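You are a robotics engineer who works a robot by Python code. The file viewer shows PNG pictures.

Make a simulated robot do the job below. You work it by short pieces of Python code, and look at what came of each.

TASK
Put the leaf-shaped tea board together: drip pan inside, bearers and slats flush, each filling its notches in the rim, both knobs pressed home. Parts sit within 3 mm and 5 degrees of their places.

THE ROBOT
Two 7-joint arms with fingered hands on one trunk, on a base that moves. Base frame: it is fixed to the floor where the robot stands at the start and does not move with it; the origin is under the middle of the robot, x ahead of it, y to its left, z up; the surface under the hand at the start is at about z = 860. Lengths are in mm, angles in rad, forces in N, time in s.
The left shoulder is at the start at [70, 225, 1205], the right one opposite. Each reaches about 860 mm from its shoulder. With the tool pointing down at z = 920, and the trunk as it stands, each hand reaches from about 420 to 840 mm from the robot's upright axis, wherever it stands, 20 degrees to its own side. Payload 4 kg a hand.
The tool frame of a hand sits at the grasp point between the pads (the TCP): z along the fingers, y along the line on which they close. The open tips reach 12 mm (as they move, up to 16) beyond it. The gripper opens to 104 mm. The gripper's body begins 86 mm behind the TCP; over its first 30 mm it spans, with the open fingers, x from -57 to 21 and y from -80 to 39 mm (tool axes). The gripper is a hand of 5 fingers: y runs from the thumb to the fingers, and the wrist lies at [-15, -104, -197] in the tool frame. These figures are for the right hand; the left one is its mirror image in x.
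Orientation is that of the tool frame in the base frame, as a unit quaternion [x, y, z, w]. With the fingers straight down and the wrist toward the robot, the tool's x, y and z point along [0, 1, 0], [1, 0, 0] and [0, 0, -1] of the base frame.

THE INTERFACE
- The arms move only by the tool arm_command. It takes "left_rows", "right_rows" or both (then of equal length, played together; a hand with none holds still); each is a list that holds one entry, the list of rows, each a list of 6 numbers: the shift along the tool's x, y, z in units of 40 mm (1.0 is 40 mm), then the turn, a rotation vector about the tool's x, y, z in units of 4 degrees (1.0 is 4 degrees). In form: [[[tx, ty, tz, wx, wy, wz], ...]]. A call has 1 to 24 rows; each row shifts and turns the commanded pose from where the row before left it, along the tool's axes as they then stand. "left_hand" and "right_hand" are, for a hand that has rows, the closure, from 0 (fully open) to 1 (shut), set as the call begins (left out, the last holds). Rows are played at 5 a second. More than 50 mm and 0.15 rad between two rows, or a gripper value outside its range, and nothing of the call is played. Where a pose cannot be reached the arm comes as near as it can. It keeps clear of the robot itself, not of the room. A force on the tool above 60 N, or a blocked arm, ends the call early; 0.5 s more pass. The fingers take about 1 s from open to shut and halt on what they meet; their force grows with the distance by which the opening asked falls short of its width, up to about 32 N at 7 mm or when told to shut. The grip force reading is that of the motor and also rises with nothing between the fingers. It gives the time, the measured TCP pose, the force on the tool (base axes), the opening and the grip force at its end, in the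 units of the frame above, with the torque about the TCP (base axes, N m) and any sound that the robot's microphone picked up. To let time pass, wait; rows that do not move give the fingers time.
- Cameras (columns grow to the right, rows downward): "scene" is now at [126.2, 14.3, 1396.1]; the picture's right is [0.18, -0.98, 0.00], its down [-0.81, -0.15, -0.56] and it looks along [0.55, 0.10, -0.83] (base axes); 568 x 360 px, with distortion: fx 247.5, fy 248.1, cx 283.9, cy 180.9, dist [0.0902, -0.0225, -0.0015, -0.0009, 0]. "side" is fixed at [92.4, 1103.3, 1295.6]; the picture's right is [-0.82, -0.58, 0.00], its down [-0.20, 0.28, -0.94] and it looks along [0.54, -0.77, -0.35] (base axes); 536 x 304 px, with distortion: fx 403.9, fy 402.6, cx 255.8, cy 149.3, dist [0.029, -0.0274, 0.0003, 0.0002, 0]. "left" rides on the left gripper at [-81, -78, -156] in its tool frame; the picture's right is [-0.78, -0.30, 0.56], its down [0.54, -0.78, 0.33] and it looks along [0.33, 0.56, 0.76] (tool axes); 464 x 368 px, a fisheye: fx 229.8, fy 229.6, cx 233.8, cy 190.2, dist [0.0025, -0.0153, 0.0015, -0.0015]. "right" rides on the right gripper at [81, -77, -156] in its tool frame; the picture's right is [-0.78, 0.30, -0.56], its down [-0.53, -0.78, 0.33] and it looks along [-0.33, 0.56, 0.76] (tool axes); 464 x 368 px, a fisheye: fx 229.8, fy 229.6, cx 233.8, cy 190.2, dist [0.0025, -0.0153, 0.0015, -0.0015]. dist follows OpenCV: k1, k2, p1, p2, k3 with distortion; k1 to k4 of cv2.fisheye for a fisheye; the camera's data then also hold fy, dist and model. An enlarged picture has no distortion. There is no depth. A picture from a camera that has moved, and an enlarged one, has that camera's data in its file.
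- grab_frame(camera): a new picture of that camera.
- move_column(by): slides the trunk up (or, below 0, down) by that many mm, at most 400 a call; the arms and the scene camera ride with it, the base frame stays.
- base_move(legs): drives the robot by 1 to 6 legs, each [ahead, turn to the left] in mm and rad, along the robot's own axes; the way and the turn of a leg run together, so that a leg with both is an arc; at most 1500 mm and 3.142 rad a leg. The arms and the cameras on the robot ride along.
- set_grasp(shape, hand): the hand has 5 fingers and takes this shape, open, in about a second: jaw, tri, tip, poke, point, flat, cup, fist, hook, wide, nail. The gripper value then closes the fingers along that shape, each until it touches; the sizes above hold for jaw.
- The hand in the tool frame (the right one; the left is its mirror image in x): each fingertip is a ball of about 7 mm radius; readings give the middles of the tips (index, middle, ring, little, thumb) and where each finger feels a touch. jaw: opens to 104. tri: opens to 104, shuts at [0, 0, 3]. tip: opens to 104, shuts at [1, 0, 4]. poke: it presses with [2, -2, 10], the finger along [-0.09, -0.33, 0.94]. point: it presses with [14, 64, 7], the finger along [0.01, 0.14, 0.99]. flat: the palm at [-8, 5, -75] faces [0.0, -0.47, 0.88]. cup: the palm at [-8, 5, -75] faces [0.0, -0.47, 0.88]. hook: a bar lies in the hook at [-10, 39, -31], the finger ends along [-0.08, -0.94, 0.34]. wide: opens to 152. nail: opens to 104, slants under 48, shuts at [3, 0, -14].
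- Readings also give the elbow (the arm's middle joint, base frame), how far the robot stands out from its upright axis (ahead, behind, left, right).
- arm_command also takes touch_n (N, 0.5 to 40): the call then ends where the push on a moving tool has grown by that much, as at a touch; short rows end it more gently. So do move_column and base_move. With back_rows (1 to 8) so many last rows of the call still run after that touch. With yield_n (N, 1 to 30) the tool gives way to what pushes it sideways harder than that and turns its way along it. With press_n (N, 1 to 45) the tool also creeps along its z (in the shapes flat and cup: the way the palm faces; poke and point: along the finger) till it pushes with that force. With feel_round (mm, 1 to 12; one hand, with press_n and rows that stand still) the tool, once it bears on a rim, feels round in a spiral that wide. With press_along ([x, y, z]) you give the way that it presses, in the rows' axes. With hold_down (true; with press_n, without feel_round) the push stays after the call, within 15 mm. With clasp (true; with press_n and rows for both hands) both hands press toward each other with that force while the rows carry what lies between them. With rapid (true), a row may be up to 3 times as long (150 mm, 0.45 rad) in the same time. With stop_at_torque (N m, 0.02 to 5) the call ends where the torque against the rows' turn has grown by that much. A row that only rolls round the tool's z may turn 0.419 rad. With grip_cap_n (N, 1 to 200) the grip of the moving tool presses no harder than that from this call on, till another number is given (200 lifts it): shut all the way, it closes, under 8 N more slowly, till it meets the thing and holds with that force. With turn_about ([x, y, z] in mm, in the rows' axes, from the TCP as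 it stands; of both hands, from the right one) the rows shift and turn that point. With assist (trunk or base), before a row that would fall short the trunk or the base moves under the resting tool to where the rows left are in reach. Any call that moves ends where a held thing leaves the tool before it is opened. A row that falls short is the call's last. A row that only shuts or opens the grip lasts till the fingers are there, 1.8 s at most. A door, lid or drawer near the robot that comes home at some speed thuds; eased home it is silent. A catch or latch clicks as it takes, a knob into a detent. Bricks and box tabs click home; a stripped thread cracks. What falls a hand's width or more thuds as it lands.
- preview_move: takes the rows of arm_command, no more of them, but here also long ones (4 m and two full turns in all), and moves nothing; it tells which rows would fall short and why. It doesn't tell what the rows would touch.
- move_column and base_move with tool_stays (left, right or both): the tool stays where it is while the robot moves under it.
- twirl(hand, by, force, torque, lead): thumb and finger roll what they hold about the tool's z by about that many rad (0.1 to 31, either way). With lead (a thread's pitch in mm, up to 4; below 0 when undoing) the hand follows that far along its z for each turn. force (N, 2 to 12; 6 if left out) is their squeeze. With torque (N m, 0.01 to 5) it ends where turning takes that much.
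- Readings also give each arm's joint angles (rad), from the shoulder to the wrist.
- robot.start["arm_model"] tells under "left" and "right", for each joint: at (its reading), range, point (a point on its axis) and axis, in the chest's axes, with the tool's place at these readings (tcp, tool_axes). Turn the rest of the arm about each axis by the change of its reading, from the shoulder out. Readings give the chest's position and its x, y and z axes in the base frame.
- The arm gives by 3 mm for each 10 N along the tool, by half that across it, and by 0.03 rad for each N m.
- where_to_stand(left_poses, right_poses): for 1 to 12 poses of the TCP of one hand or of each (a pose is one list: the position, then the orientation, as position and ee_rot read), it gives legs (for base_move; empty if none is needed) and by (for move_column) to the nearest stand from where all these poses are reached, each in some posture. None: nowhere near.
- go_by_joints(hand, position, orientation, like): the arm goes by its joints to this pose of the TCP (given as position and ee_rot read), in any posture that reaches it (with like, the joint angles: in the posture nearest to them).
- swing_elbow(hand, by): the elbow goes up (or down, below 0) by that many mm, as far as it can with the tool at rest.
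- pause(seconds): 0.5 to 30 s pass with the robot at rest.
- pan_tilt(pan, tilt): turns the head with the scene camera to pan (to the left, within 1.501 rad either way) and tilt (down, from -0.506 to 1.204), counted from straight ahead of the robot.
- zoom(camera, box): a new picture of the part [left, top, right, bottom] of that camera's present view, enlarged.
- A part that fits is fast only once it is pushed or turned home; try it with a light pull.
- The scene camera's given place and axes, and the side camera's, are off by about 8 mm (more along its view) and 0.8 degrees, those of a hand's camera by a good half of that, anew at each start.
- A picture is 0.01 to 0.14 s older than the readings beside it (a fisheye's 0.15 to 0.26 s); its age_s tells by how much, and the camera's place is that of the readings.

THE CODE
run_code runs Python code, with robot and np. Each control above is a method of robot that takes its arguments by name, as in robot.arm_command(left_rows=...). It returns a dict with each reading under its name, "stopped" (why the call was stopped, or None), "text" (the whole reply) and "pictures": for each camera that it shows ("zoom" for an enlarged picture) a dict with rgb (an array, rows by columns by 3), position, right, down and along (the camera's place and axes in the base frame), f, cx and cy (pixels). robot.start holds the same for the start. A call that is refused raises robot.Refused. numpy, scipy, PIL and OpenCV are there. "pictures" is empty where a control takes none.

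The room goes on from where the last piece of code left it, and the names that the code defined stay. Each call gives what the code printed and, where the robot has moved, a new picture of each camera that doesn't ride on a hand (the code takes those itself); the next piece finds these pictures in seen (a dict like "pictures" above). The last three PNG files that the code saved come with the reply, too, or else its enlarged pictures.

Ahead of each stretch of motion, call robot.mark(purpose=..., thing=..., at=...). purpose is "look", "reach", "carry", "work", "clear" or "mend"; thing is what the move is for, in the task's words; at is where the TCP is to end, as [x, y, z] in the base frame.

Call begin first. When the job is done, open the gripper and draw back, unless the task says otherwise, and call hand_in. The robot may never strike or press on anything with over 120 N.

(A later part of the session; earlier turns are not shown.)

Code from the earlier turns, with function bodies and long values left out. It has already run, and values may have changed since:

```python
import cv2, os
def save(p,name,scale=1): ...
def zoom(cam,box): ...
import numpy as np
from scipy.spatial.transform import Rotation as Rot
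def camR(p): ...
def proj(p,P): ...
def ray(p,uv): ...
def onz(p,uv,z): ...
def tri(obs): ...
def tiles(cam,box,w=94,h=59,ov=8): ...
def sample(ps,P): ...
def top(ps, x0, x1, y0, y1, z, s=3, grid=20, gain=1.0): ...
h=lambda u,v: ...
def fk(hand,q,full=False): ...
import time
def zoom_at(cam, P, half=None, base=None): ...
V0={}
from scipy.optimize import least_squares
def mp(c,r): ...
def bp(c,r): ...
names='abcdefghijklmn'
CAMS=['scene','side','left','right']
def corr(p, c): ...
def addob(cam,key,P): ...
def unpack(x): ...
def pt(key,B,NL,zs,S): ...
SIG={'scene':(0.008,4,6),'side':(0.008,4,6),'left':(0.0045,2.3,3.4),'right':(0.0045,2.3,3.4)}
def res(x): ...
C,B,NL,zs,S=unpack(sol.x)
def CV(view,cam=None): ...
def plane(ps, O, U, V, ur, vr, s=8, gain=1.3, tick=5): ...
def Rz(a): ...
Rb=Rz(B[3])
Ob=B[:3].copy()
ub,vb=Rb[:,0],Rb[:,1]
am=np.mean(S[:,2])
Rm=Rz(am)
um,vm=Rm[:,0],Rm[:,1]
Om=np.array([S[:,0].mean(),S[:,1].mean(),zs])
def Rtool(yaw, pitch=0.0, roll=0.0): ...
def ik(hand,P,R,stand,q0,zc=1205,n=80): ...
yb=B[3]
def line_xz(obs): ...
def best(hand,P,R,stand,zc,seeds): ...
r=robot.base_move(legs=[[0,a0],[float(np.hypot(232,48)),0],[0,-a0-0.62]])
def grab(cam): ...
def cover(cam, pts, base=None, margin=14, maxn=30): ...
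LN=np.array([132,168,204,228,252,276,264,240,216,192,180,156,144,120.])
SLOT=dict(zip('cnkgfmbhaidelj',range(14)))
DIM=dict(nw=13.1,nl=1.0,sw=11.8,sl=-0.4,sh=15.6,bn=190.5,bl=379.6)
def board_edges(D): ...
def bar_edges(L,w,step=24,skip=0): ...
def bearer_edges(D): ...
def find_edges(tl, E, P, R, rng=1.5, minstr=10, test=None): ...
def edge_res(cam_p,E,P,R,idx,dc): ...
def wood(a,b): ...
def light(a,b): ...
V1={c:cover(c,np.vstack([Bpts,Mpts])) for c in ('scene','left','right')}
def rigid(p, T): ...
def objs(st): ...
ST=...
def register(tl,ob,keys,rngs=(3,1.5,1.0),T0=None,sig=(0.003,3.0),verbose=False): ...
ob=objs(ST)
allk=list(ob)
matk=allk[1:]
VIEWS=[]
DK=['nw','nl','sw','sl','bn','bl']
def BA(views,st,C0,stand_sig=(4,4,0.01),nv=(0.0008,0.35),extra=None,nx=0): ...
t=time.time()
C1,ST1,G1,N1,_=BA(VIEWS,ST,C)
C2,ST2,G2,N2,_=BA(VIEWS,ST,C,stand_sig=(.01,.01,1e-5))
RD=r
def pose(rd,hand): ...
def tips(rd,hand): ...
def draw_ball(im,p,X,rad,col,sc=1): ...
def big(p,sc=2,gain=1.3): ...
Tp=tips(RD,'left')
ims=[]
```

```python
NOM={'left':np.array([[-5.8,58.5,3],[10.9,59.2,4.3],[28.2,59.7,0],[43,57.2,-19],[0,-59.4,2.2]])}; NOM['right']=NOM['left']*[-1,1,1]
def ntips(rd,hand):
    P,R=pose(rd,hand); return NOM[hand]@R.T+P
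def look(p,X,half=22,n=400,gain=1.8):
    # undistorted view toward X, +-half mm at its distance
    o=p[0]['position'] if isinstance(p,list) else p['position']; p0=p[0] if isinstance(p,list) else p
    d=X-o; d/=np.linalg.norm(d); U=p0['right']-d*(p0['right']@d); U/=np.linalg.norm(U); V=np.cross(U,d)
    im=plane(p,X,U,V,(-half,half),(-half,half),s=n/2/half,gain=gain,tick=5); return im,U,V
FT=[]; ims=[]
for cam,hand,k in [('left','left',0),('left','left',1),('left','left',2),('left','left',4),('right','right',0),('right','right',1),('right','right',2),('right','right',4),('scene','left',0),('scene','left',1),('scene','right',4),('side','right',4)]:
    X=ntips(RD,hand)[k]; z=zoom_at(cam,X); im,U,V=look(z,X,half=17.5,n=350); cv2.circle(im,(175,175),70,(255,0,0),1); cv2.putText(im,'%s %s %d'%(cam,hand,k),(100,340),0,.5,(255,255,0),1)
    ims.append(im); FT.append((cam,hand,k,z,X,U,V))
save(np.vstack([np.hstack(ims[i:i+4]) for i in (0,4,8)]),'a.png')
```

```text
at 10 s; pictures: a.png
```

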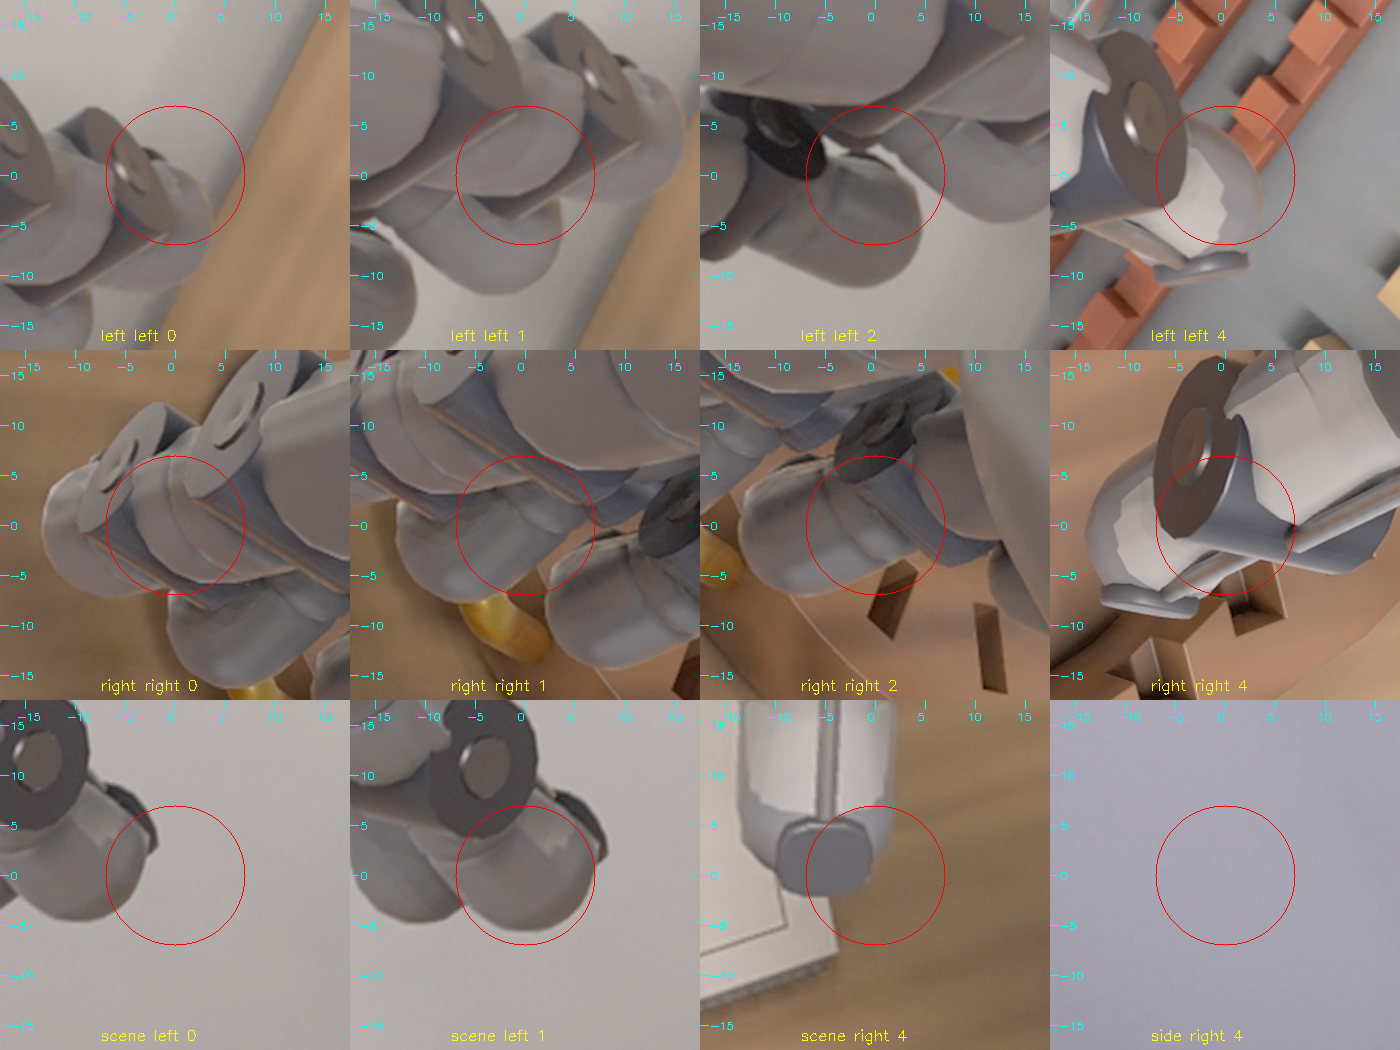

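```python
off=[(-3.4,-4.5),(-3.2,-4.9),(-2.3,-4.2),(-3.8,-2.5),(-6.2,-.2),(-5.8,-.6),(-6.4,-.2),(-6.3,-1),(-9.8,2.5),(-10.5,2.3),(-5.6,6.5)]
FO=[]
for (cam,hand,k,z,X,U,V),o in zip(FT,off):
    d=camR(z)@(X+o[0]*U+o[1]*V-z['position']); FO.append((cam,{a:b for a,b in z.items() if a!='rgb'},X,d/np.linalg.norm(d),(1.0 if k==4 else 0.7)*(1.5 if cam=='scene' else 1)))
def extra(Cc,s,ex):
    r=[]
    for cam,p,X,d,sg in FO:
        c=corr(p,Cc[cam]); r.append(np.cross(camR(c)@(X-c['position']),d)/sg)
    return np.concatenate(r)
SIG={'scene':(0.012,6,9),'side':(0.012,6,9),'left':(0.007,3.5,5),'right':(0.007,3.5,5)}
C1,ST1,G1,N1,_=BA(VIEWS,ST1,C1,extra=extra,nv=(0.0012,0.5)); print(np.c_[np.degrees(N1[:,:3]),N1[:,3:]]); print(extra(C1,ST1,None).reshape(-1,3))
C2,ST2,G2,N2,_=BA(VIEWS,ST1,C1,extra=extra,nv=(0.0012,0.5),stand_sig=(.01,.01,1e-5)); print(np.c_[np.degrees(N2[:,:3]),N2[:,3:]])
```

```text
cost 117.97785718647513 prior [3.6, 0.9, 4.8, 4.0, 0.4, 43.6, 16.8, 7.8]
scene [0.05 0.55 0.92] [-0.19  5.87  4.06]
side [-0.08 -0.16 -0.38] [ 4.06 -1.54  0.48]
left [-0.12 -0.16  0.15] [ 3.85 -4.93 -5.55]
right [-0.29 -0.04 -0.28] [ 5.9  -1.35  0.43]
G [-1.47 -0.15] -0.29214233449151544 B [501.14 -98.09 905.74] -1.1878228950825152 sd [0.59 0.51 0.58] 0.07785388535838415 zs 884.74369467008
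{'nw': 13.03, 'nl': 1.84, 'sw': 11.85, 'sl': -0.21, 'sh': 15.6, 'bn': 190.66, 'bl': 379.75}
[[-0.    0.    0.11  0.36  0.5  -0.04]
 [-0.    0.    0.   -0.02 -0.02  0.01]
 [-0.02  0.09 -0.07 -0.76 -0.46  0.44]
 [-0.03 -0.02 -0.11  0.4  -0.03 -0.18]
 [-0.01  0.01 -0.18 -0.71 -0.41 -0.02]
 [-0.   -0.13  0.1   1.09  0.37  0.04]
 [ 0.1   0.02  0.12 -0.32  0.81 -0.25]]
[[ 0.28 -0.73 -0.01]
 [-0.59 -0.95 -0.07]
 [ 0.21 -0.28  0.05]
 [-1.15  0.04  0.09]
 [ 0.03 -0.77 -0.05]
 [-0.47 -0.21  0.03]
 [ 0.21 -1.11 -0.02]
 [-0.62 -0.22  0.02]
 [ 0.2   0.35  0.34]
 [ 0.17 -0.05  0.15]
 [-0.74  0.91  0.48]]
cost 140.4220610199125 prior [4.5, 0.4, 4.8, 3.9, 0.0, 93.2, 0.9, 12.5]
scene [0.06 0.64 1.02] [-1.33  6.63  3.17]
side [-0.08  0.08 -0.28] [ 1.51 -2.42  1.38]
left [-0.04 -0.15  0.25] [ 3.79 -4.47 -6.02]
right [-0.33 -0.05 -0.17] [ 5.96 -1.05 -0.46]
G [-0. -0.] -5.3607419980300805e-05 B [501.64 -96.72 906.21] -1.1667960306025387 sd [0.5  0.38 0.56] 0.06914660037113285 zs 885.261707355175
{'nw': 13.03, 'nl': 1.87, 'sw': 11.84, 'sl': -0.23, 'sh': 15.6, 'bn': 190.67, 'bl': 379.7}
[[ 0.01  0.01 -0.02 -0.4   0.26  0.05]
 [-0.    0.    0.   -0.   -0.01  0.01]
 [-0.05  0.1  -0.2  -0.66 -0.88  0.51]
 [-0.1   0.03 -0.27 -0.44 -1.23 -0.27]
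 [-0.   -0.01 -0.03  0.02 -0.55 -0.04]
 [ 0.03 -0.15  0.23  1.27  0.98  0.03]
 [ 0.12 -0.02  0.24  0.2   1.26 -0.29]]
at 10 s; pictures: none, as the robot has not moved
```

```python
from scipy.spatial.transform import Slerp
C=C1; ST=ST1
def refresh():
    global Ob,Rb,ub,vb,yb,am,Rm,um,vm,Om,zs
    Ob=ST['B'][:3].copy(); yb=ST['B'][3]; Rb=Rz(yb); ub,vb=Rb[:,0],Rb[:,1]; zs=ST['zs']
    am=ST['S'][:,2].mean(); Rm=Rz(am); um,vm=Rm[:,0],Rm[:,1]; Om=np.r_[ST['S'][:,:2].mean(0),zs]
refresh(); print(Om,np.degrees(am)); print(np.c_[(ST['S'][:,:2]-Om[:2])@Rm[:2,:2],np.degrees(ST['S'][:,2])].T); print((ST['BR'][:,:2]-Om[:2])@Rm[:2,:2],np.degrees(ST['BR'][:,2]))
STAND=(55.9,227.7,-0.6526)
def path(wps,vmax=46,wmax=0.14,blend=40,n=None,ease=(14,8),acc=14):
    # wps: [(P,R)...] ; rounded corners; returns list of poses (without the first)
    Ps=np.array([w[0] for w in wps],float); Rs=Rot.from_matrix(np.array([w[1] for w in wps]))
    k=vmax/wmax; seg=np.array([max(np.linalg.norm(Ps[i+1]-Ps[i]),k*(Rs[i].inv()*Rs[i+1]).magnitude(),1e-3) for i in range(len(Ps)-1)])
    s=np.r_[0,np.cumsum(seg)]; sl=Slerp(s,Rs); ss=np.linspace(0,s[-1],600)
    lin=lambda t:np.stack([np.interp(t,s,Ps[:,j]) for j in range(3)],-1)
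    PP=lin(ss); RR=sl(ss).as_quat()
    bl=np.broadcast_to(blend,len(Ps)-2) if len(Ps)>2 else []
    for i in range(1,len(Ps)-1):
        b=min(bl[i-1],seg[i-1]*(0.9 if i==1 else .5),seg[i]*(0.9 if i==len(Ps)-2 else .5))
        if b<=0: continue
        m=abs(ss-s[i])<b; t=((ss[m]-s[i]+b)/(2*b))[:,None]
        PP[m]=(1-t)**2*lin(s[i]-b)+2*t*(1-t)*Ps[i]+t**2*lin(s[i]+b)
    RR=Rot.from_quat(RR); d=np.maximum(np.linalg.norm(np.diff(PP,axis=0),axis=1),k*(RR[:-1].inv()*RR[1:]).magnitude())+1e-9
    c=np.r_[0,np.cumsum(d)]; L=c[-1]
    prof=lambda m:np.minimum(vmax,np.minimum(ease[0]+acc*np.arange(m),ease[1]+acc*np.arange(m)[::-1])).astype(float)
    m=1
    while prof(m).sum()<L: m+=1
    if n: m=max(m,n)
    st=prof(m); cc=np.cumsum(st)/st.sum()*L; tt=np.interp(cc,c,ss)
    return [(np.array([np.interp(t,ss,PP[:,j]) for j in range(3)]),sl(min(t,s[-1])).as_matrix()) for t in tt]
def to_rows(start,poses):
    P,R=start; rows=[]
    for Q,Sx in poses:
        rows.append([float(v) for v in np.r_[R.T@(Q-P)/40,Rot.from_matrix(R.T@Sx).as_rotvec()/np.radians(4)]]); P,R=Q,Sx
    return rows
def short(r,hands=('left',)):
    for hd in hands:
        P,R=pose(r,hd); print('t',r['clock'],hd,'P',P,'yaw %.2f'%np.degrees(np.arctan2(R[1,1],R[0,1])),'z',np.round(R[:,2],3).tolist(),'F',r[hd+'_contact_force'],'T',r[hd+'_ft_torque'],'w',r[hd+'_grip_width'],'g',r[hd+'_gripper_force'],'q',r[hd+'_joint angles'])
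    if r['stopped']: print('STOPPED:',r['stopped'])
    ex=[l for l in r['text'].split('\n') if not any(l.startswith(a) for a in ('clock','left_position','left_ee','left_contact','left_ft','left_grip','left_shape','left_fingertips','left_joint','left_elbow','right_position','right_ee','right_contact','right_ft','right_grip','right_shape','right_fingertips','right_joint','right_elbow','trunk travel','robot x','stands out','chest','head pan','at '))]
    if ex: print('   ',ex)
# right hand's resting place
ends=np.array([Ob+vb*(6.5-i)*26+s*ub*LN[i]/2 for i in range(14) for s in (1,-1)])
cT=np.array([81,-77,-156.]); aT=np.array([-0.33,0.56,0.76]); rT=np.array([-0.78,0.30,-0.56]); dT=np.array([-0.53,-0.78,0.33])
def vis(P,R):
    X=(ends-P)@R; d=X-cT; d/=np.linalg.norm(d,axis=1,keepdims=True)
    ok=(d@aT>0.68)&(abs(np.arctan2(d@dT,d@aT))<0.72)
    for zz in np.linspace(-125,10,10):
        q=cT+d*((zz-cT[2])/np.maximum(d[:,2],1e-3))[:,None]; ok&=~((q[:,0]<(30 if zz<-30 else 18))&(q[:,0]>-60)&(q[:,1]>-75)&(q[:,1]<80)&(d[:,2]>0))
    return ok.mean()
rs=np.random.RandomState(0); qR=np.array(RD['right_joint angles']); cand=[]
for _ in range(6000):
    P=np.array([rs.uniform(300,480),rs.uniform(-470,-390),rs.uniform(1060,1200)]); R=Rot.from_rotvec(rs.normal(0,.35,3)*[1,1,0]).as_matrix()@Rtool(rs.uniform(-0.7,1.2))
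    if vis(P,R)<0.96: continue
    cam=P+R@cT
    if cam[1]>-360: continue
    q,e,m,el=ik('right',P,R,STAND,qR,n=40)
    if e<1 and m.min()>0.2: cand.append((np.linalg.norm(cam-Ob)/200+np.abs(q-qR).sum()*0.2-cam[0]/200,P,R,cam,q,el))
cand.sort(key=lambda t:t[0]); print(len(cand))
for c in cand[:5]: print(round(c[0],2),c[1],'y',c[2][:,1],'z',c[2][:,2],'cam',c[3],c[4],c[5])
```

```text
[550.3  524.79 884.74] -7.584065541181362
[[   0.01    0.03    0.03    0.02   -0.01    0.09   -0.04   -0.     -0.04   -0.12    0.04    0.07   -0.01   -0.06]
 [-214.42 -181.48 -148.49 -115.51  -82.5   -49.5   -16.52   16.46   49.47   82.52  115.51  148.5   181.49  214.46]
 [  -7.58   -7.59   -7.56   -7.57   -7.55   -7.59   -7.58   -7.58   -7.62   -7.67   -7.58   -7.57   -7.57   -7.58]]
[[169.93   0.02]
 [201.88   0.04]] [82.4 82.4]
0
at 10 s; pictures: none, as the robot has not moved
```

```python
cand=[]; cnt=[0,0,0]
for _ in range(5000):
    cam=np.array([rs.uniform(280,450),rs.uniform(-470,-350),rs.uniform(1180,1330)])
    z=Ob+[0,-30,0]-cam; z/=np.linalg.norm(z); z+=rs.normal(0,.25,3)+[0,-.15,-.25]; z/=np.linalg.norm(z)
    yaw=rs.uniform(-1.2,1.5); y=np.array([np.cos(yaw),np.sin(yaw),0]); y-=z*(y@z); y/=np.linalg.norm(y); R=np.stack([np.cross(y,z),y,z],1); P=cam-R@cT
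    if vis(P,R)<0.92: continue
    cnt[0]+=1
    hp=np.array([[x,y_,z_] for x in(-58,24) for y_ in (-68,74) for z_ in (10,-129)])@R.T+P
    if hp[:,1].max()>-355 or hp[:,2].min()<1040: continue
    cnt[1]+=1
    q,e,m,el=ik('right',P,R,STAND,qR,n=40)
    if e<1 and m.min()>0.15: cand.append((np.linalg.norm(cam-Ob)/200+np.abs(q-qR).sum()*0.2-cam[0]/200,P,R,cam,q,el,vis(P,R)))
cand.sort(key=lambda t:t[0]); print(cnt,len(cand))
for c in cand[:6]: print(round(c[0],2),c[1],'y',c[2][:,1],'z',c[2][:,2],'cam',c[3],c[4],c[5],c[6])
```

```text
[666, 32, 0] 0
at 10 s; pictures: none, as the robot has not moved
```

```python
cand=[]; cnt=[0,0,0]
for _ in range(9000):
    cam=np.array([rs.uniform(230,450),rs.uniform(-450,-270),rs.uniform(1180,1380)])
    z=Ob+[0,-30,0]-cam; z/=np.linalg.norm(z); z+=rs.normal(0,.25,3)+[0,-.15,-.25]; z/=np.linalg.norm(z)
    yaw=rs.uniform(-1.2,1.2); y=np.array([np.cos(yaw),np.sin(yaw),0]); y-=z*(y@z); y/=np.linalg.norm(y); R=np.stack([np.cross(y,z),y,z],1); P=cam-R@cT
    wr=P+R@[-15,-104,-197]
    if np.linalg.norm(wr-[-25,7,1205])>615: continue
    hp=np.array([[x,y_,z_] for x in(-58,24) for y_ in (-68,74) for z_ in (10,-129)])@R.T+P
    if not np.all(((hp[:,1]<-365)|(hp[:,2]>1140)|(hp[:,0]<400))&((hp[:,1]<-290)|(hp[:,0]<330))&(hp[:,2]>1030)): continue
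    cnt[0]+=1
    if vis(P,R)<0.85: continue
    cnt[1]+=1
    q,e,m,el=ik('right',P,R,STAND,qR,n=40)
    if e<1 and m.min()>0.15: cand.append((np.linalg.norm(cam-Ob)/200+np.abs(q-qR).sum()*0.1-cam[0]/200+cam[1]/200-5*vis(P,R),P,R,cam,q,el,vis(P,R)))
cand.sort(key=lambda t:t[0]); print(cnt,len(cand))
for c in cand[:6]: print(round(c[0],2),c[1],'y',c[2][:,1],'z',c[2][:,2],'cam',c[3],c[4],c[5],c[6])
```

```text
[2954, 88, 0] 24
-5.5 [ 326.3  -350.46 1115.83] y [ 0.71 -0.59 -0.38] z [ 0.14  0.65 -0.74] cam [ 304.67 -368.75 1305.63] [ 1.38  1.06 -1.01  1.47 -1.38  1.44 -2.38] [ -56.87 -321.86 1181.43] 1.0
-5.48 [ 286.72 -375.76 1139.12] y [ 0.67 -0.48 -0.57] z [-0.04  0.74 -0.67] cam [ 301.65 -416.33 1326.08] [ 1.66  1.01 -1.32  1.18 -1.19  1.67 -2.54] [ -36.85 -323.27 1227.12] 1.0
-5.47 [ 378.1  -352.62 1124.58] y [ 0.64 -0.67 -0.37] z [ 0.21  0.61 -0.76] cam [ 355.72 -363.5  1314.86] [ 1.46  0.95 -1.08  1.41 -1.49  1.4  -2.23] [ -17.81 -323.86 1191.85] 0.9285714285714286
-5.41 [ 311.85 -413.39 1171.38] y [ 0.78 -0.42 -0.47] z [-0.05  0.7  -0.71] cam [ 309.74 -444.18 1360.78] [ 1.72  0.84 -1.29  0.84 -1.22  1.74 -2.83] [  16.13 -318.99 1246.16] 1.0
-5.4 [ 342.09 -348.55 1104.47] y [ 0.66 -0.67 -0.33] z [ 0.38  0.69 -0.62] cam [ 283.95 -380.92 1284.46] [ 1.11  1.12 -0.79  1.59 -1.4   1.22 -2.22] [ -84.98 -313.59 1147.  ] 1.0
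-5.35 [ 398.87 -367.96 1116.25] y [ 0.86 -0.47 -0.19] z [ 0.25  0.71 -0.66] cam [ 330.35 -400.21 1292.58] [ 1.23  0.84 -0.75  1.2  -1.38  1.36 -2.69] [   7.5  -316.21 1140.63] 0.9285714285714286
at 10 s; pictures: none, as the robot has not moved
```

```python
Ppark,Rpark=cand[2][1].copy(),cand[2][2].copy()
Pg=Om+267.5*um+65*vm; Pg[2]=zs+35
lp=path([pose(RD,'left'),(Pg+[0,0,50],Rtool(am)),(Pg,Rtool(am))],blend=60)
rp=path([pose(RD,'right'),(Ppark,Rpark)],n=len(lp))
if len(rp)>len(lp): lp=path([pose(RD,'left'),(Pg+[0,0,50],Rtool(am)),(Pg,Rtool(am))],blend=60,n=len(rp))
lr,rr=to_rows(pose(RD,'left'),lp),to_rows(pose(RD,'right'),rp); print(len(lr),len(rr))
print(robot.preview_move(left_rows=[lr],right_rows=[rr])['text'])
```

```text
11 11
every row is in reach
left fingertips at the last pose, as now bent (base frame): [[880.0, 539.0, 917.0], [883.0, 556.0, 916.0], [886.0, 573.0, 920.0], [885.0, 588.0, 939.0], [765.0, 561.0, 918.0]]
right fingertips at the last pose, as now bent (base frame): [[420.0, -387.0, 1102.0], [409.0, -394.0, 1092.0], [395.0, -404.0, 1086.0], [379.0, -420.0, 1093.0], [341.0, -312.0, 1143.0]]
at 10 s; pictures: scene, side
```

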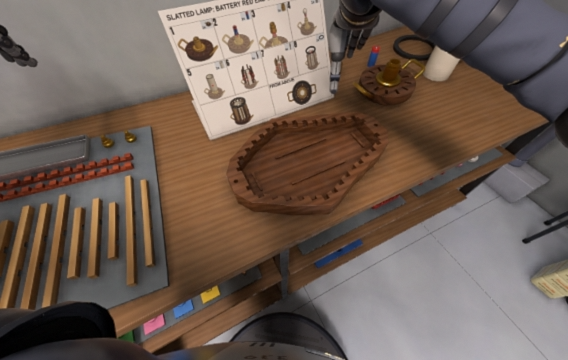

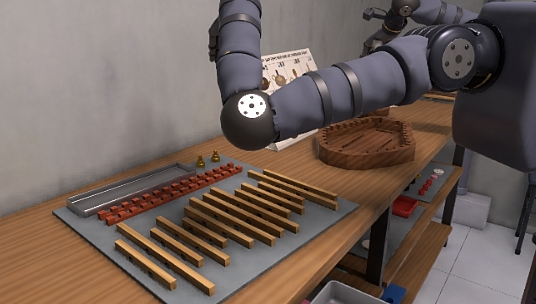

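```python
robot.mark(purpose='reach',thing='drip pan',at=[float(Pg[0]),float(Pg[1]),float(zs)])
robot.pan_tilt(pan=0.65,tilt=0.972)
r=robot.set_grasp(shape='tri',hand='left'); print(r['left_fingertips'])
r=robot.arm_command(left_rows=[lr],right_rows=[rr],left_hand=0.135); RD=r
print(r['text']); print(Pg,np.degrees(am))
```

```text
[[-7.9, 57.5, 2.6], [8.9, 58.4, 4.2], [25.9, -7.4, -53.0], [35.7, -8.7, -56.9], [-0.2, -59.1, 2.4]]
clock: 14.6
left_position: [823.0, 553.5, 919.7]
left_ee_rot: [0.753, 0.658, 0.0, -0.001]
left_contact_force: [0.5, -0.4, 0.6]
left_ft_torque: [0.0, -0.02, 0.01]
left_grip_width: 90.2
left_gripper_force: 0.1
left_shape: tri
left_fingertips: [[-8.6, 51.6, 3.8], [8.7, 51.8, 4.5], [25.8, -6.8, -54.8], [36.0, -8.3, -62.2], [-0.3, -52.7, 3.6]]
left_joint angles: [-0.14, 1.045, 0.634, 1.319, 0.948, -1.19, -0.033]
left_elbow: [419.1, 595.1, 1048.4]
right_position: [378.1, -353.3, 1123.5]
right_ee_rot: [0.891, 0.294, 0.212, -0.275]
right_contact_force: [-0.5, -1.0, -0.2]
right_ft_torque: [-0.01, 0.03, -0.01]
right_grip_width: 103.7
right_gripper_force: 0.0
right_shape: jaw
right_fingertips: [[5.9, 58.0, 2.9], [-10.6, 58.9, 4.0], [-28.2, 58.7, -0.3], [-43.2, 57.1, -18.7], [0.3, -59.0, 2.2]]
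right_joint angles: [1.321, 0.892, -0.85, 1.408, -1.609, 1.499, -2.231]
right_elbow: [-3.1, -322.5, 1165.2]
left joints allow a turn about the tool's z of: [1.047, -2.269]
right joints allow a turn about the tool's z of: [1.571, -0.524]
trunk travel left (down, up): [-700.0, 240.0]
robot x, y, heading: [54.9, 226.5, -0.656]
stands out: [687.0, 270.0, 792.0, 548.0]
chest position: [56.1, 228.2, 1204.7]
chest axes: [[0.7946, -0.6072, -0.0001], [0.6072, 0.7946, -0.0002], [0.0003, 0.0001, 1.0]]
head pan, tilt: [0.649, 0.972]
[824.04 553.92 919.74] -7.584065541181362
at 15 s; pictures: scene, side
```

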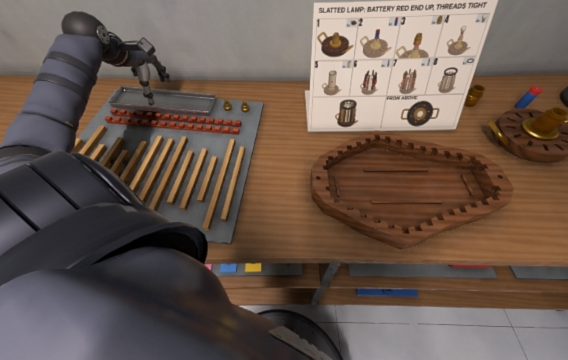

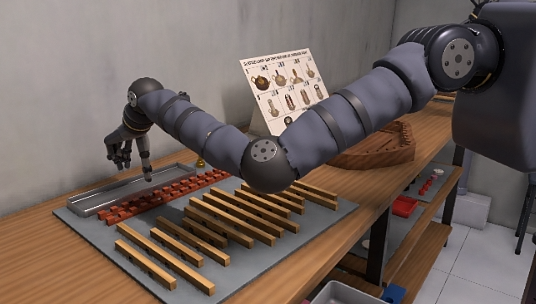

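```python
ob=objs(ST)
def pts_of(keys): return np.vstack([ob[k][0][0]@ob[k][2].T+ob[k][1] for k in keys])
Tp=tips(RD,'left')[[0,1,4]]
panpts=np.array([Om+um*u+vm*v+[0,0,2.5] for u in (225,310) for v in np.linspace(-90,210,8)])
V2={'scene':cover('scene',np.vstack([pts_of(allk),Tp,panpts])),'side':cover('side',np.vstack([pts_of(matk),Tp,panpts])),'left':cover('left',np.vstack([pts_of(['B0','B1']),Tp,panpts])),'right':cover('right',pts_of(['board']))}
print({k:len(v) for k,v in V2.items()})
TT={}; W2={}
for cam,keys in (('scene',['board','a','b','c','d','e','f','g','h','B0','B1']),('side',['n','m','l','k','j','i','B0','B1']),('left',['B0','B1']),('right',['board'])):
    print(cam,end=' '); T,ms=register(CV(V2[cam],cam),ob,keys,verbose=True,rngs=(4,3,2,1.2,.8)); TT[cam]=T; W2[cam]=[rigid(t,T) for t in CV(V2[cam],cam)]
    VIEWS.append(dict(cam=cam,raw={k:v for k,v in V2[cam][0].items() if k!='rgb'},stand=1 if cam!='side' else 0,ms=ms))
ims=[]
for cam in ('scene','side','left'):
    row=[]
    for X in Tp:
        im,U,V=look(W2[cam],X,half=17.5,n=350); cv2.circle(im,(175,175),70,(255,0,0),1); row.append(im)
    ims.append(np.hstack(row))
save(np.vstack(ims),'a.png')
save(np.vstack([plane(W2[c],Om+[0,0,2.5],-vm,um,(-215,110),(185,320),s=4,tick=10) for c in ('scene','left')]),'b.png')
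save(grab('right'),'c.png',2)
```

```text
{'scene': 14, 'side': 13, 'left': 11, 'right': 5}
scene n 303 inl 303 mad 0.05 T [ 0.01  0.01 -0.19] [-1.17 -0.34 -0.09]
side n 172 inl 172 mad 0.072 T [-0.03  0.01 -0.3 ] [ 3.13 -0.11 -0.22]
left n 95 inl 88 mad 0.074 T [-0.08  0.07 -0.46] [-2.02 -2.1  -0.76]
right n 96 inl 96 mad 0.075 T [-0.04 -0.08 -0.13] [-2.36 -0.57 -0.48]
at 15 s; pictures: a.png, b.png, c.png
```

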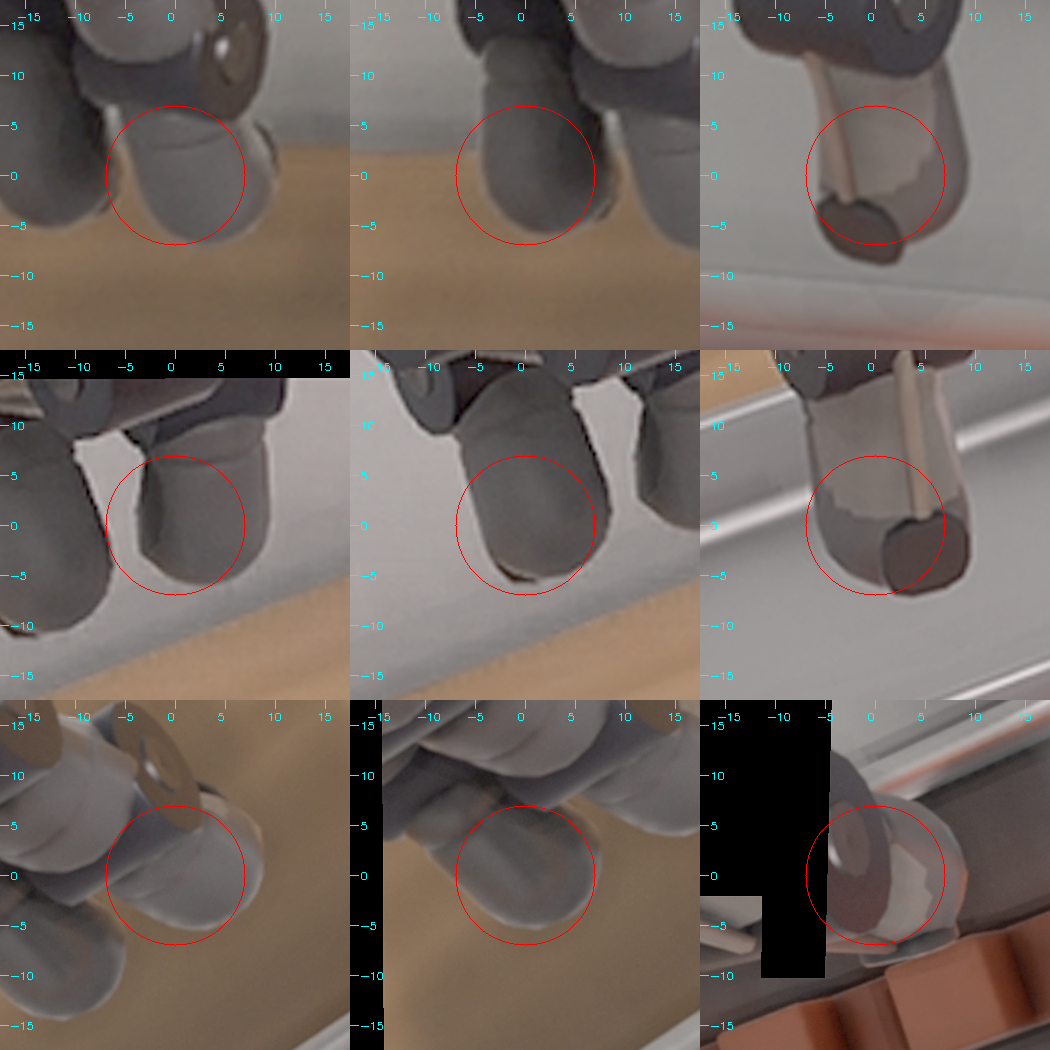

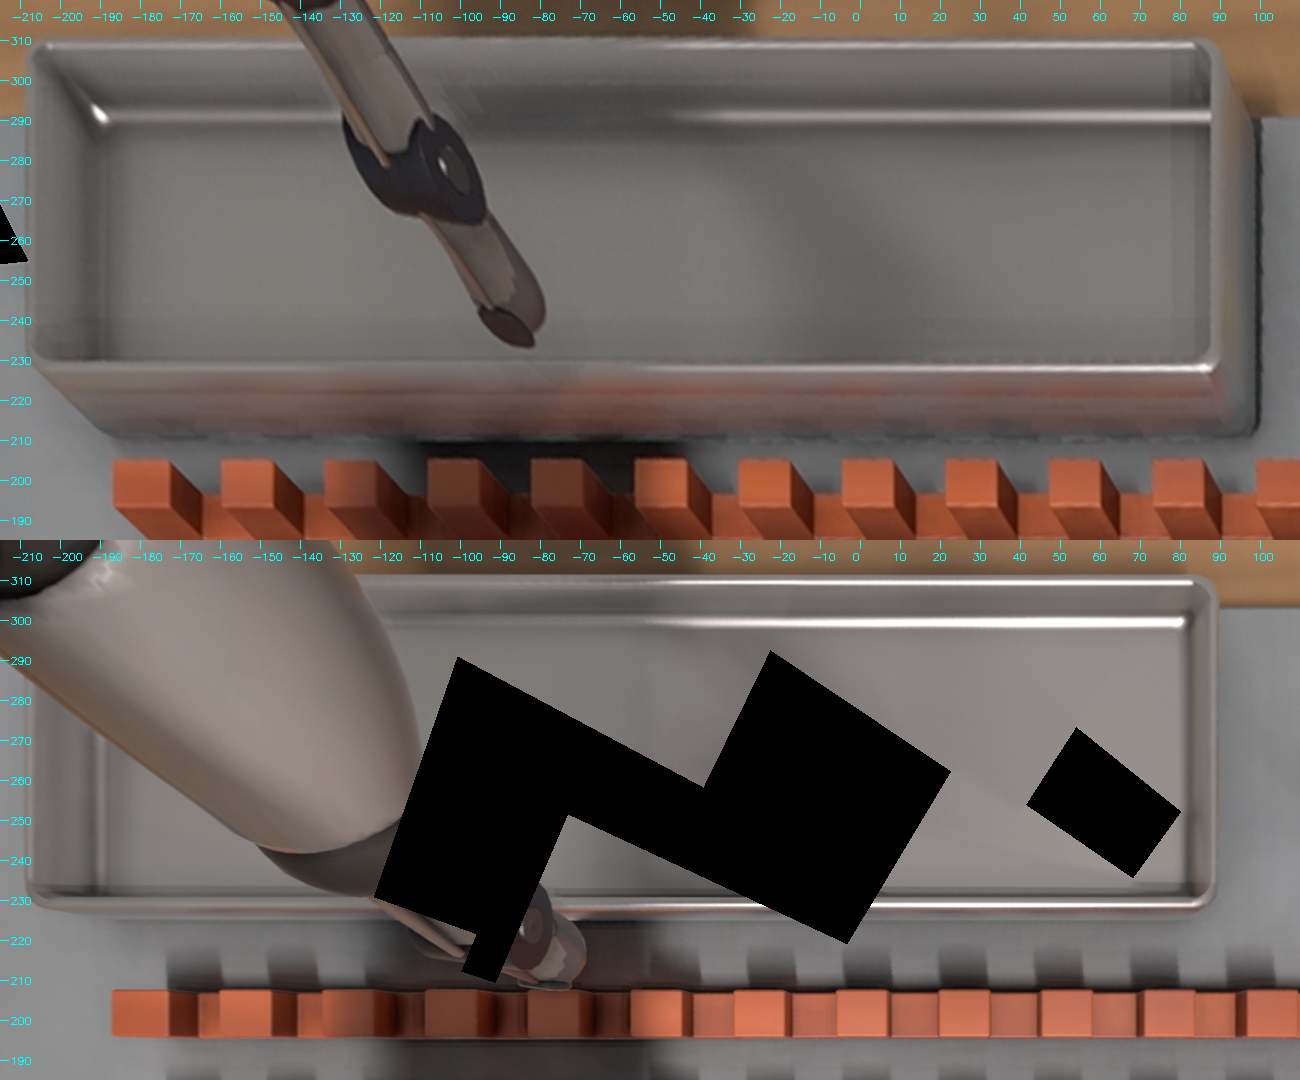

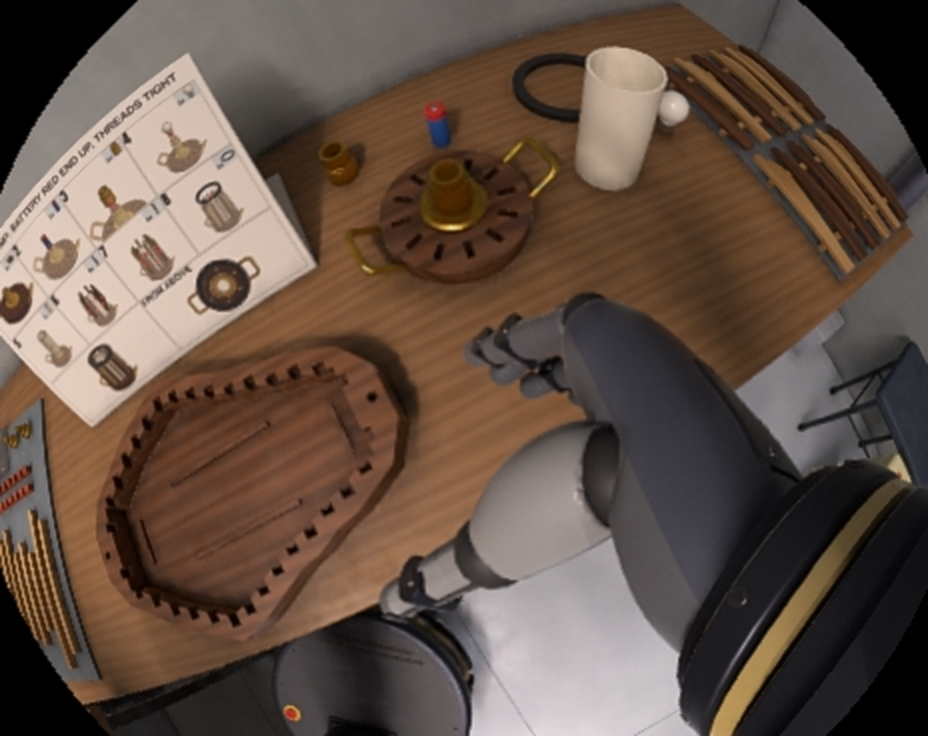

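```python
offs={'scene':[(3,0),(2.3,.7),(1.8,.5)],'side':[(3,.8),(1.9,1.3),(1.5,1.3)],'left':[(2.1,1.3),(.8,1.4),(1.6,.3)]}
Xt=[]
for j,X in enumerate(Tp):
    obs=[]
    for cam in offs:
        _,U,V=look(W2[cam],X,n=20); o=offs[cam][j]; Y=X+o[0]*U+o[1]*V; obs.append((W2[cam][0],proj(W2[cam][0],Y)))
        if cam=='left':
            z=V2[cam][0]; d=camR(W2[cam][0])@(Y-W2[cam][0]['position']); FO.append((cam,{a:b for a,b in z.items() if a!='rgb'},X,d/np.linalg.norm(d),0.7))
    Y,e=tri(obs); Xt.append(Y); print(Y-X,np.round(e,2))
Xt=np.array(Xt); print('tips in mat frame',(Xt-Om)@Rm)
def handpose(rd,hand,rawcam,regcam):
    # the hand's pose in the parts' frame, from its registered camera
    c=corr(rawcam,C[hand]); P,R=pose(rd,hand); D=camR(regcam).T@camR(c)
    return regcam['position']+D@(P-c['position']),D@R
Ph,Rh=handpose(RD,'left',V2['left'][0],W2['left'][0]); P,R=pose(RD,'left'); print('by camera',Ph-P,np.degrees(Rot.from_matrix(Rh@R.T).as_rotvec()))
print('tips by camera minus triangulated',np.array(RD['left_fingertips'])[[0,1,4]]@Rh.T+Ph-Xt)
C3,ST3,G3,N3,_=BA(VIEWS,ST,C,extra=extra,nv=(0.002,0.7)); print(np.c_[np.degrees(N3[:,:3]),N3[:,3:]])
```

```text
[-0.7  -3.12  0.17] [0.41 0.23 0.42]
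[-0.08 -2.31  0.77] [0.37 0.17 0.43]
[-0.41 -2.12  0.75] [0.26 0.27 0.35]
tips in mat frame [[317.81  52.56  31.23]
 [318.56  70.74  31.16]
 [213.69  62.11  32.18]]
by camera [-1.6  -3.05 -0.97] [-0.08  0.07 -0.46]
tips by camera minus triangulated [[-1.03 -0.34 -1.17]
 [-1.51 -1.16 -1.8 ]
 [-1.14 -0.51 -1.67]]
cost 146.8588247025192 prior [3.5, 1.0, 5.2, 4.0, 0.2, 44.2, 0.1, 18.3]
scene [0.06 0.53 0.9 ] [0.15 6.01 3.93]
side [-0.07 -0.16 -0.39] [ 4.57 -1.72  0.41]
left [-0.08 -0.09  0.17] [ 4.6  -4.56 -6.06]
right [-0.22 -0.05 -0.28] [ 6.16 -1.16  0.34]
G [-0.83 -0.23] -0.19558552716583696 B [502.06 -97.76 905.91] -1.083660990111737 sd [0.54 0.43 0.58] 0.054269624652574594 zs 884.8994942652242
{'nw': 13.05, 'nl': 1.78, 'sw': 11.84, 'sl': -0.18, 'sh': 15.6, 'bn': 190.64, 'bl': 379.73}
[[-0.01  0.    0.09  0.22  0.44 -0.01]
 [ 0.01  0.    0.   -0.06 -0.13  0.09]
 [ 0.03  0.06  0.01 -0.4  -0.31  0.71]
 [-0.06  0.02 -0.16  0.2  -0.09 -0.19]
 [-0.01 -0.   -0.11 -0.06 -0.47 -0.04]
 [ 0.03 -0.21  0.28  1.92  0.76  0.34]
 [ 0.13 -0.02  0.2   0.17  1.14 -0.23]
 [ 0.    0.02 -0.12 -0.58 -0.33 -0.03]
 [-0.02  0.01  0.    0.01  0.09 -0.07]
 [-0.07  0.09 -0.25 -1.   -0.81 -0.34]
 [-0.02  0.01 -0.01 -0.38 -0.38 -0.23]]
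at 15 s; pictures: none, as the robot has not moved
```

```python
LOG=[]
def cmd(poses,hand='left',**kw):
    global RD
    rows=to_rows(pose(RD,hand),poses); out=None
    while rows:
        k=len(rows) if len(rows)<=24 else min(24,(len(rows)+1)//2)
        out=robot.arm_command(**{hand+'_rows':[rows[:k]]},**kw); RD=out; rows=rows[k:]
        if out['stopped']: break
    LOG.append(out); short(out,(hand,)); return out
def rel(d,dr=None,hand='left'):
    P,R=pose(RD,hand); return P+np.asarray(d,float),(R if dr is None else Rot.from_rotvec(dr).as_matrix()@R)
def still(n,hand='left',**kw):
    global RD
    RD=robot.arm_command(**{hand+'_rows':[[[0.]*6]*n]},**kw); LOG.append(RD); short(RD,(hand,)); return RD
d=2.3*um+2.9*vm
r=cmd([rel(d+[0,0,-6],[0,0,.006])]+[rel(d+[0,0,-z],[0,0,.006]) for z in (13,20,26,31,33.6)],touch_n=5)
if not r['stopped']:
    r=still(2,left_hand=1.0,grip_cap_n=20); print(r['left_fingertips'])
Tp=tips(RD,'left')[[0,1,4]]
save(zoom_at('scene',Tp.mean(0)),'a.png',2); save(zoom_at('side',Tp.mean(0)),'b.png',2)
```

```text
t 16.3 left P [825.3 555.2 886.1] yaw -7.38 z [-0.004, 0.002, -1.0] F [-0.1, -0.3, -0.6] T [0.01, -0.01, 0.01] w 90.2 g 0.1 q [-0.133, 1.018, 0.579, 1.269, 0.939, -1.11, -0.045]
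    ["left joints allow a turn about the tool's z of: [1.047, -2.269]"]
t 17.4 left P [825.2 555.1 886.4] yaw -7.38 z [-0.003, 0.0, -1.0] F [-0.4, 0.2, 1.2] T [0.01, 0.02, 0.0] w 81.3 g 20.4 q [-0.133, 1.018, 0.579, 1.271, 0.939, -1.11, -0.045]
    ['left_mean force: [0.21, 0.2, -0.15]', 'left_touch: [[-9.4, 42.0, 5.3], [8.9, 42.1, 3.8], -, -, [0.3, -41.8, 2.2]]', 'right_mean force: [0.21, 0.17, 0.15]', "left joints allow a turn about the tool's z of: [1.047, -2.269]"]
[[-9.4, 47.0, 5.1], [9.1, 48.1, 4.4], [25.8, -6.7, -60.1], [36.1, -7.4, -64.9], [0.0, -45.9, 3.8]]
at 17 s; pictures: scene, side, a.png, b.png
```

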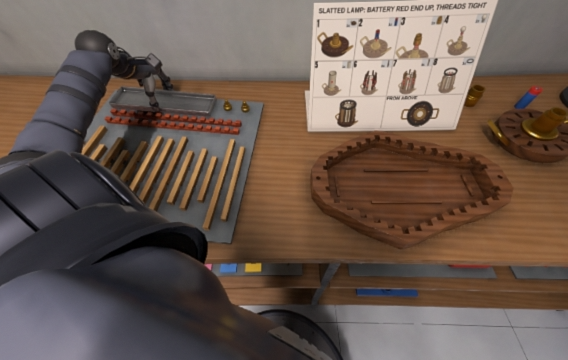

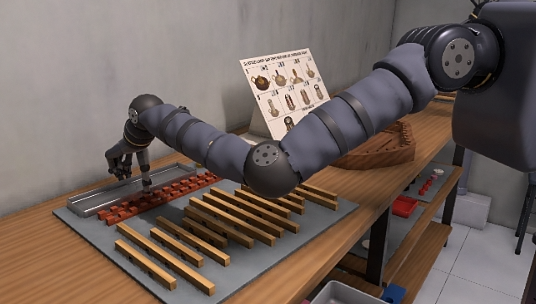

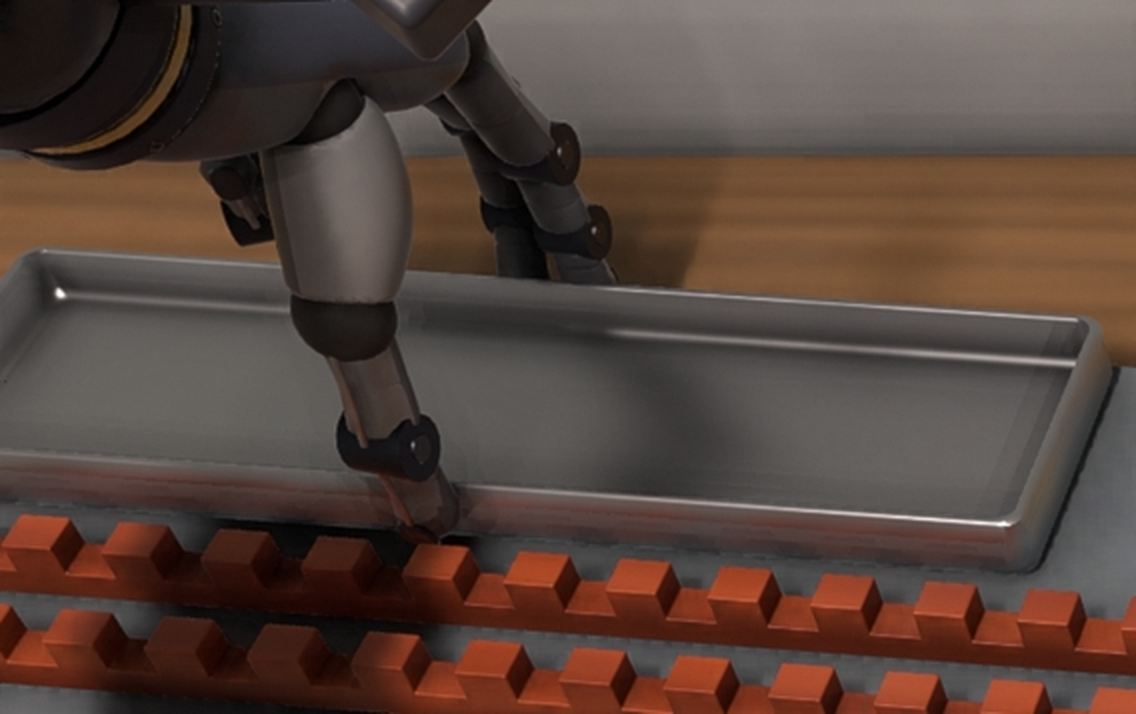

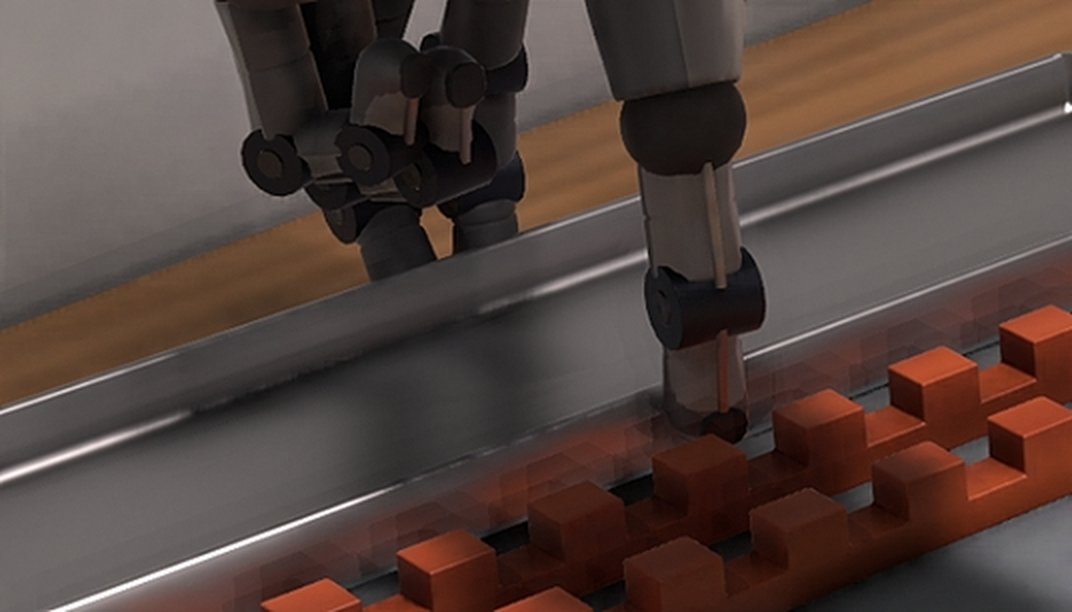

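```python
P,R=pose(RD,'left'); Pt=Ob+5*vb; Pt[2]=897; Rt=Rtool(yb+0.003)
robot.mark(purpose='carry',thing='drip pan',at=[float(Pt[0]),float(Pt[1]),885.])
wp=[(P,R),(np.r_[P[:2],965],R),(np.array([620,330,975.]),Rtool(-0.08)),(np.r_[Pt[:2],965],Rt),(Pt,Rt)]
ps=path(wp,blend=[45,150,40],ease=(10,7)); rows=to_rows((P,R),ps); print(len(rows))
pv=robot.preview_move(left_rows=[rows[:24]]); print(pv['text'])
```

```text
22
every row is in reach
left fingertips at the last pose, as now bent (base frame): [[548.0, -102.0, 893.0], [549.0, -84.0, 894.0], [495.0, -67.0, 958.0], [494.0, -56.0, 963.0], [456.0, -92.0, 895.0]]
at 17 s; pictures: scene, side
```

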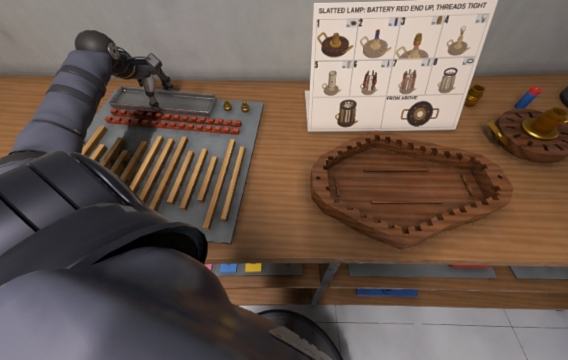

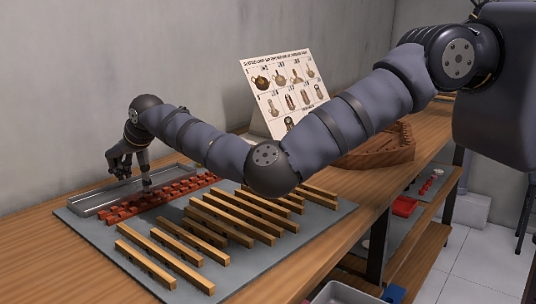

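```python
Pt[2]=925
wp=[(P,R),(np.r_[P[:2],965],R),(np.array([620,330,975.]),Rtool(-0.08)),(np.r_[Pt[:2],970],Rt),(Pt,Rt)]
r=cmd(path(wp,blend=[45,150,40],ease=(10,7))); print(Pt,np.degrees(yb+.003), r['left_elbow'])
```

```text
t 22.3 left P [502.  -94.4 925.7] yaw -1.13 z [0.004, -0.001, -1.0] F [-0.3, 0.3, -1.9] T [0.01, 0.0, -0.01] w 80.5 g 19.9 q [1.461, 0.19, -1.695, 1.614, 0.885, -1.747, 2.059]
    ['left_touch: [[-8.9, 42.4, 5.6], [9.3, 42.7, 3.8], -, -, [0.2, -41.7, 2.8]]', "left joints allow a turn about the tool's z of: [4.363, -1.396]"]
[501.24 -93.09 925.  ] -1.0159355565432682 [534.0, 200.9, 1163.9]
at 22 s; pictures: scene, side
```

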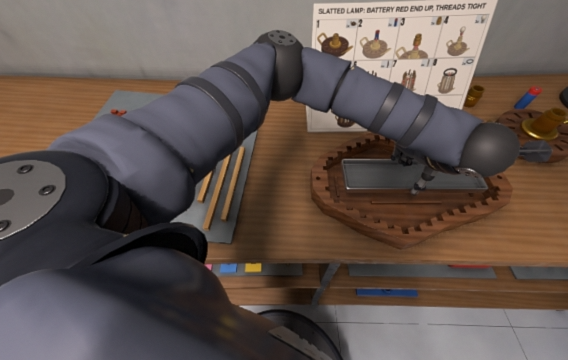

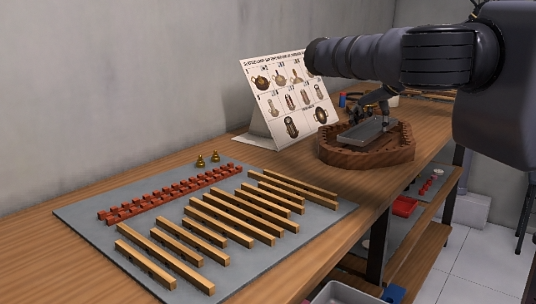

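```python
def views(pts,cams=('scene','right','left','side'),keys=('board',),store=False,verbose=True,rngs=(3,2,1.2,.8)):
    W={}; RAW={}
    for cam in cams:
        v=cover(cam,np.vstack([pts_of(keys),pts]))
        if not v: continue
        if verbose: print(cam,len(v),end=' ')
        T,ms=register(CV(v,cam),ob,keys,verbose=verbose,rngs=rngs,T0=TT.get(cam) if cam!='left' else None)
        W[cam]=[rigid(t,T) for t in CV(v,cam)]; RAW[cam]=v[0]
        if store: VIEWS.append(dict(cam=cam,raw={k:a for k,a in v[0].items() if k!='rgb'},stand=1 if cam!='side' else 0,ms=ms))
    return W,RAW
zp=887.2+925.7-886.3
pp=np.array([Ob+ub*u+vb*v+[0,0,zp-Ob[2]] for u in (-42,0,42) for v in np.linspace(-155,155,9)])
W,RAW=views(pp,store=True)
O=np.r_[Ob[:2],zp]
save(np.vstack([plane(W[c],O,-vb,ub,(-165,165),(-55,55),s=4,tick=10) for c in ('scene','right')]),'a.png')
save(np.vstack([plane(W[c],O,-vb,ub,(-165,165),(-55,55),s=4,tick=10) for c in ('left','side')]),'b.png')
Ph,Rh=handpose(RD,'left',RAW['left'],W['left'][0]); P,R=pose(RD,'left'); print('by camera',Ph-P,np.degrees(Rot.from_matrix(Rh@R.T).as_rotvec()))
```

```text
scene 4 n 70 inl 70 mad 0.037 T [ 0.02 -0.   -0.18] [-1.18 -0.35 -0.13]
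right 4 n 82 inl 82 mad 0.058 T [ 0.01  0.17 -0.41] [-1.26 -1.23  0.42]
left 14 n 69 inl 68 mad 0.06 T [ 0.1  -0.03 -0.38] [-3.16 -1.49  1.67]
side 2 n 81 inl 81 mad 0.057 T [-0.04  0.03 -0.27] [ 3.27 -1.43 -0.99]
by camera [-2.51 -1.76  1.86] [ 0.1  -0.03 -0.38]
at 22 s; pictures: a.png, b.png
```

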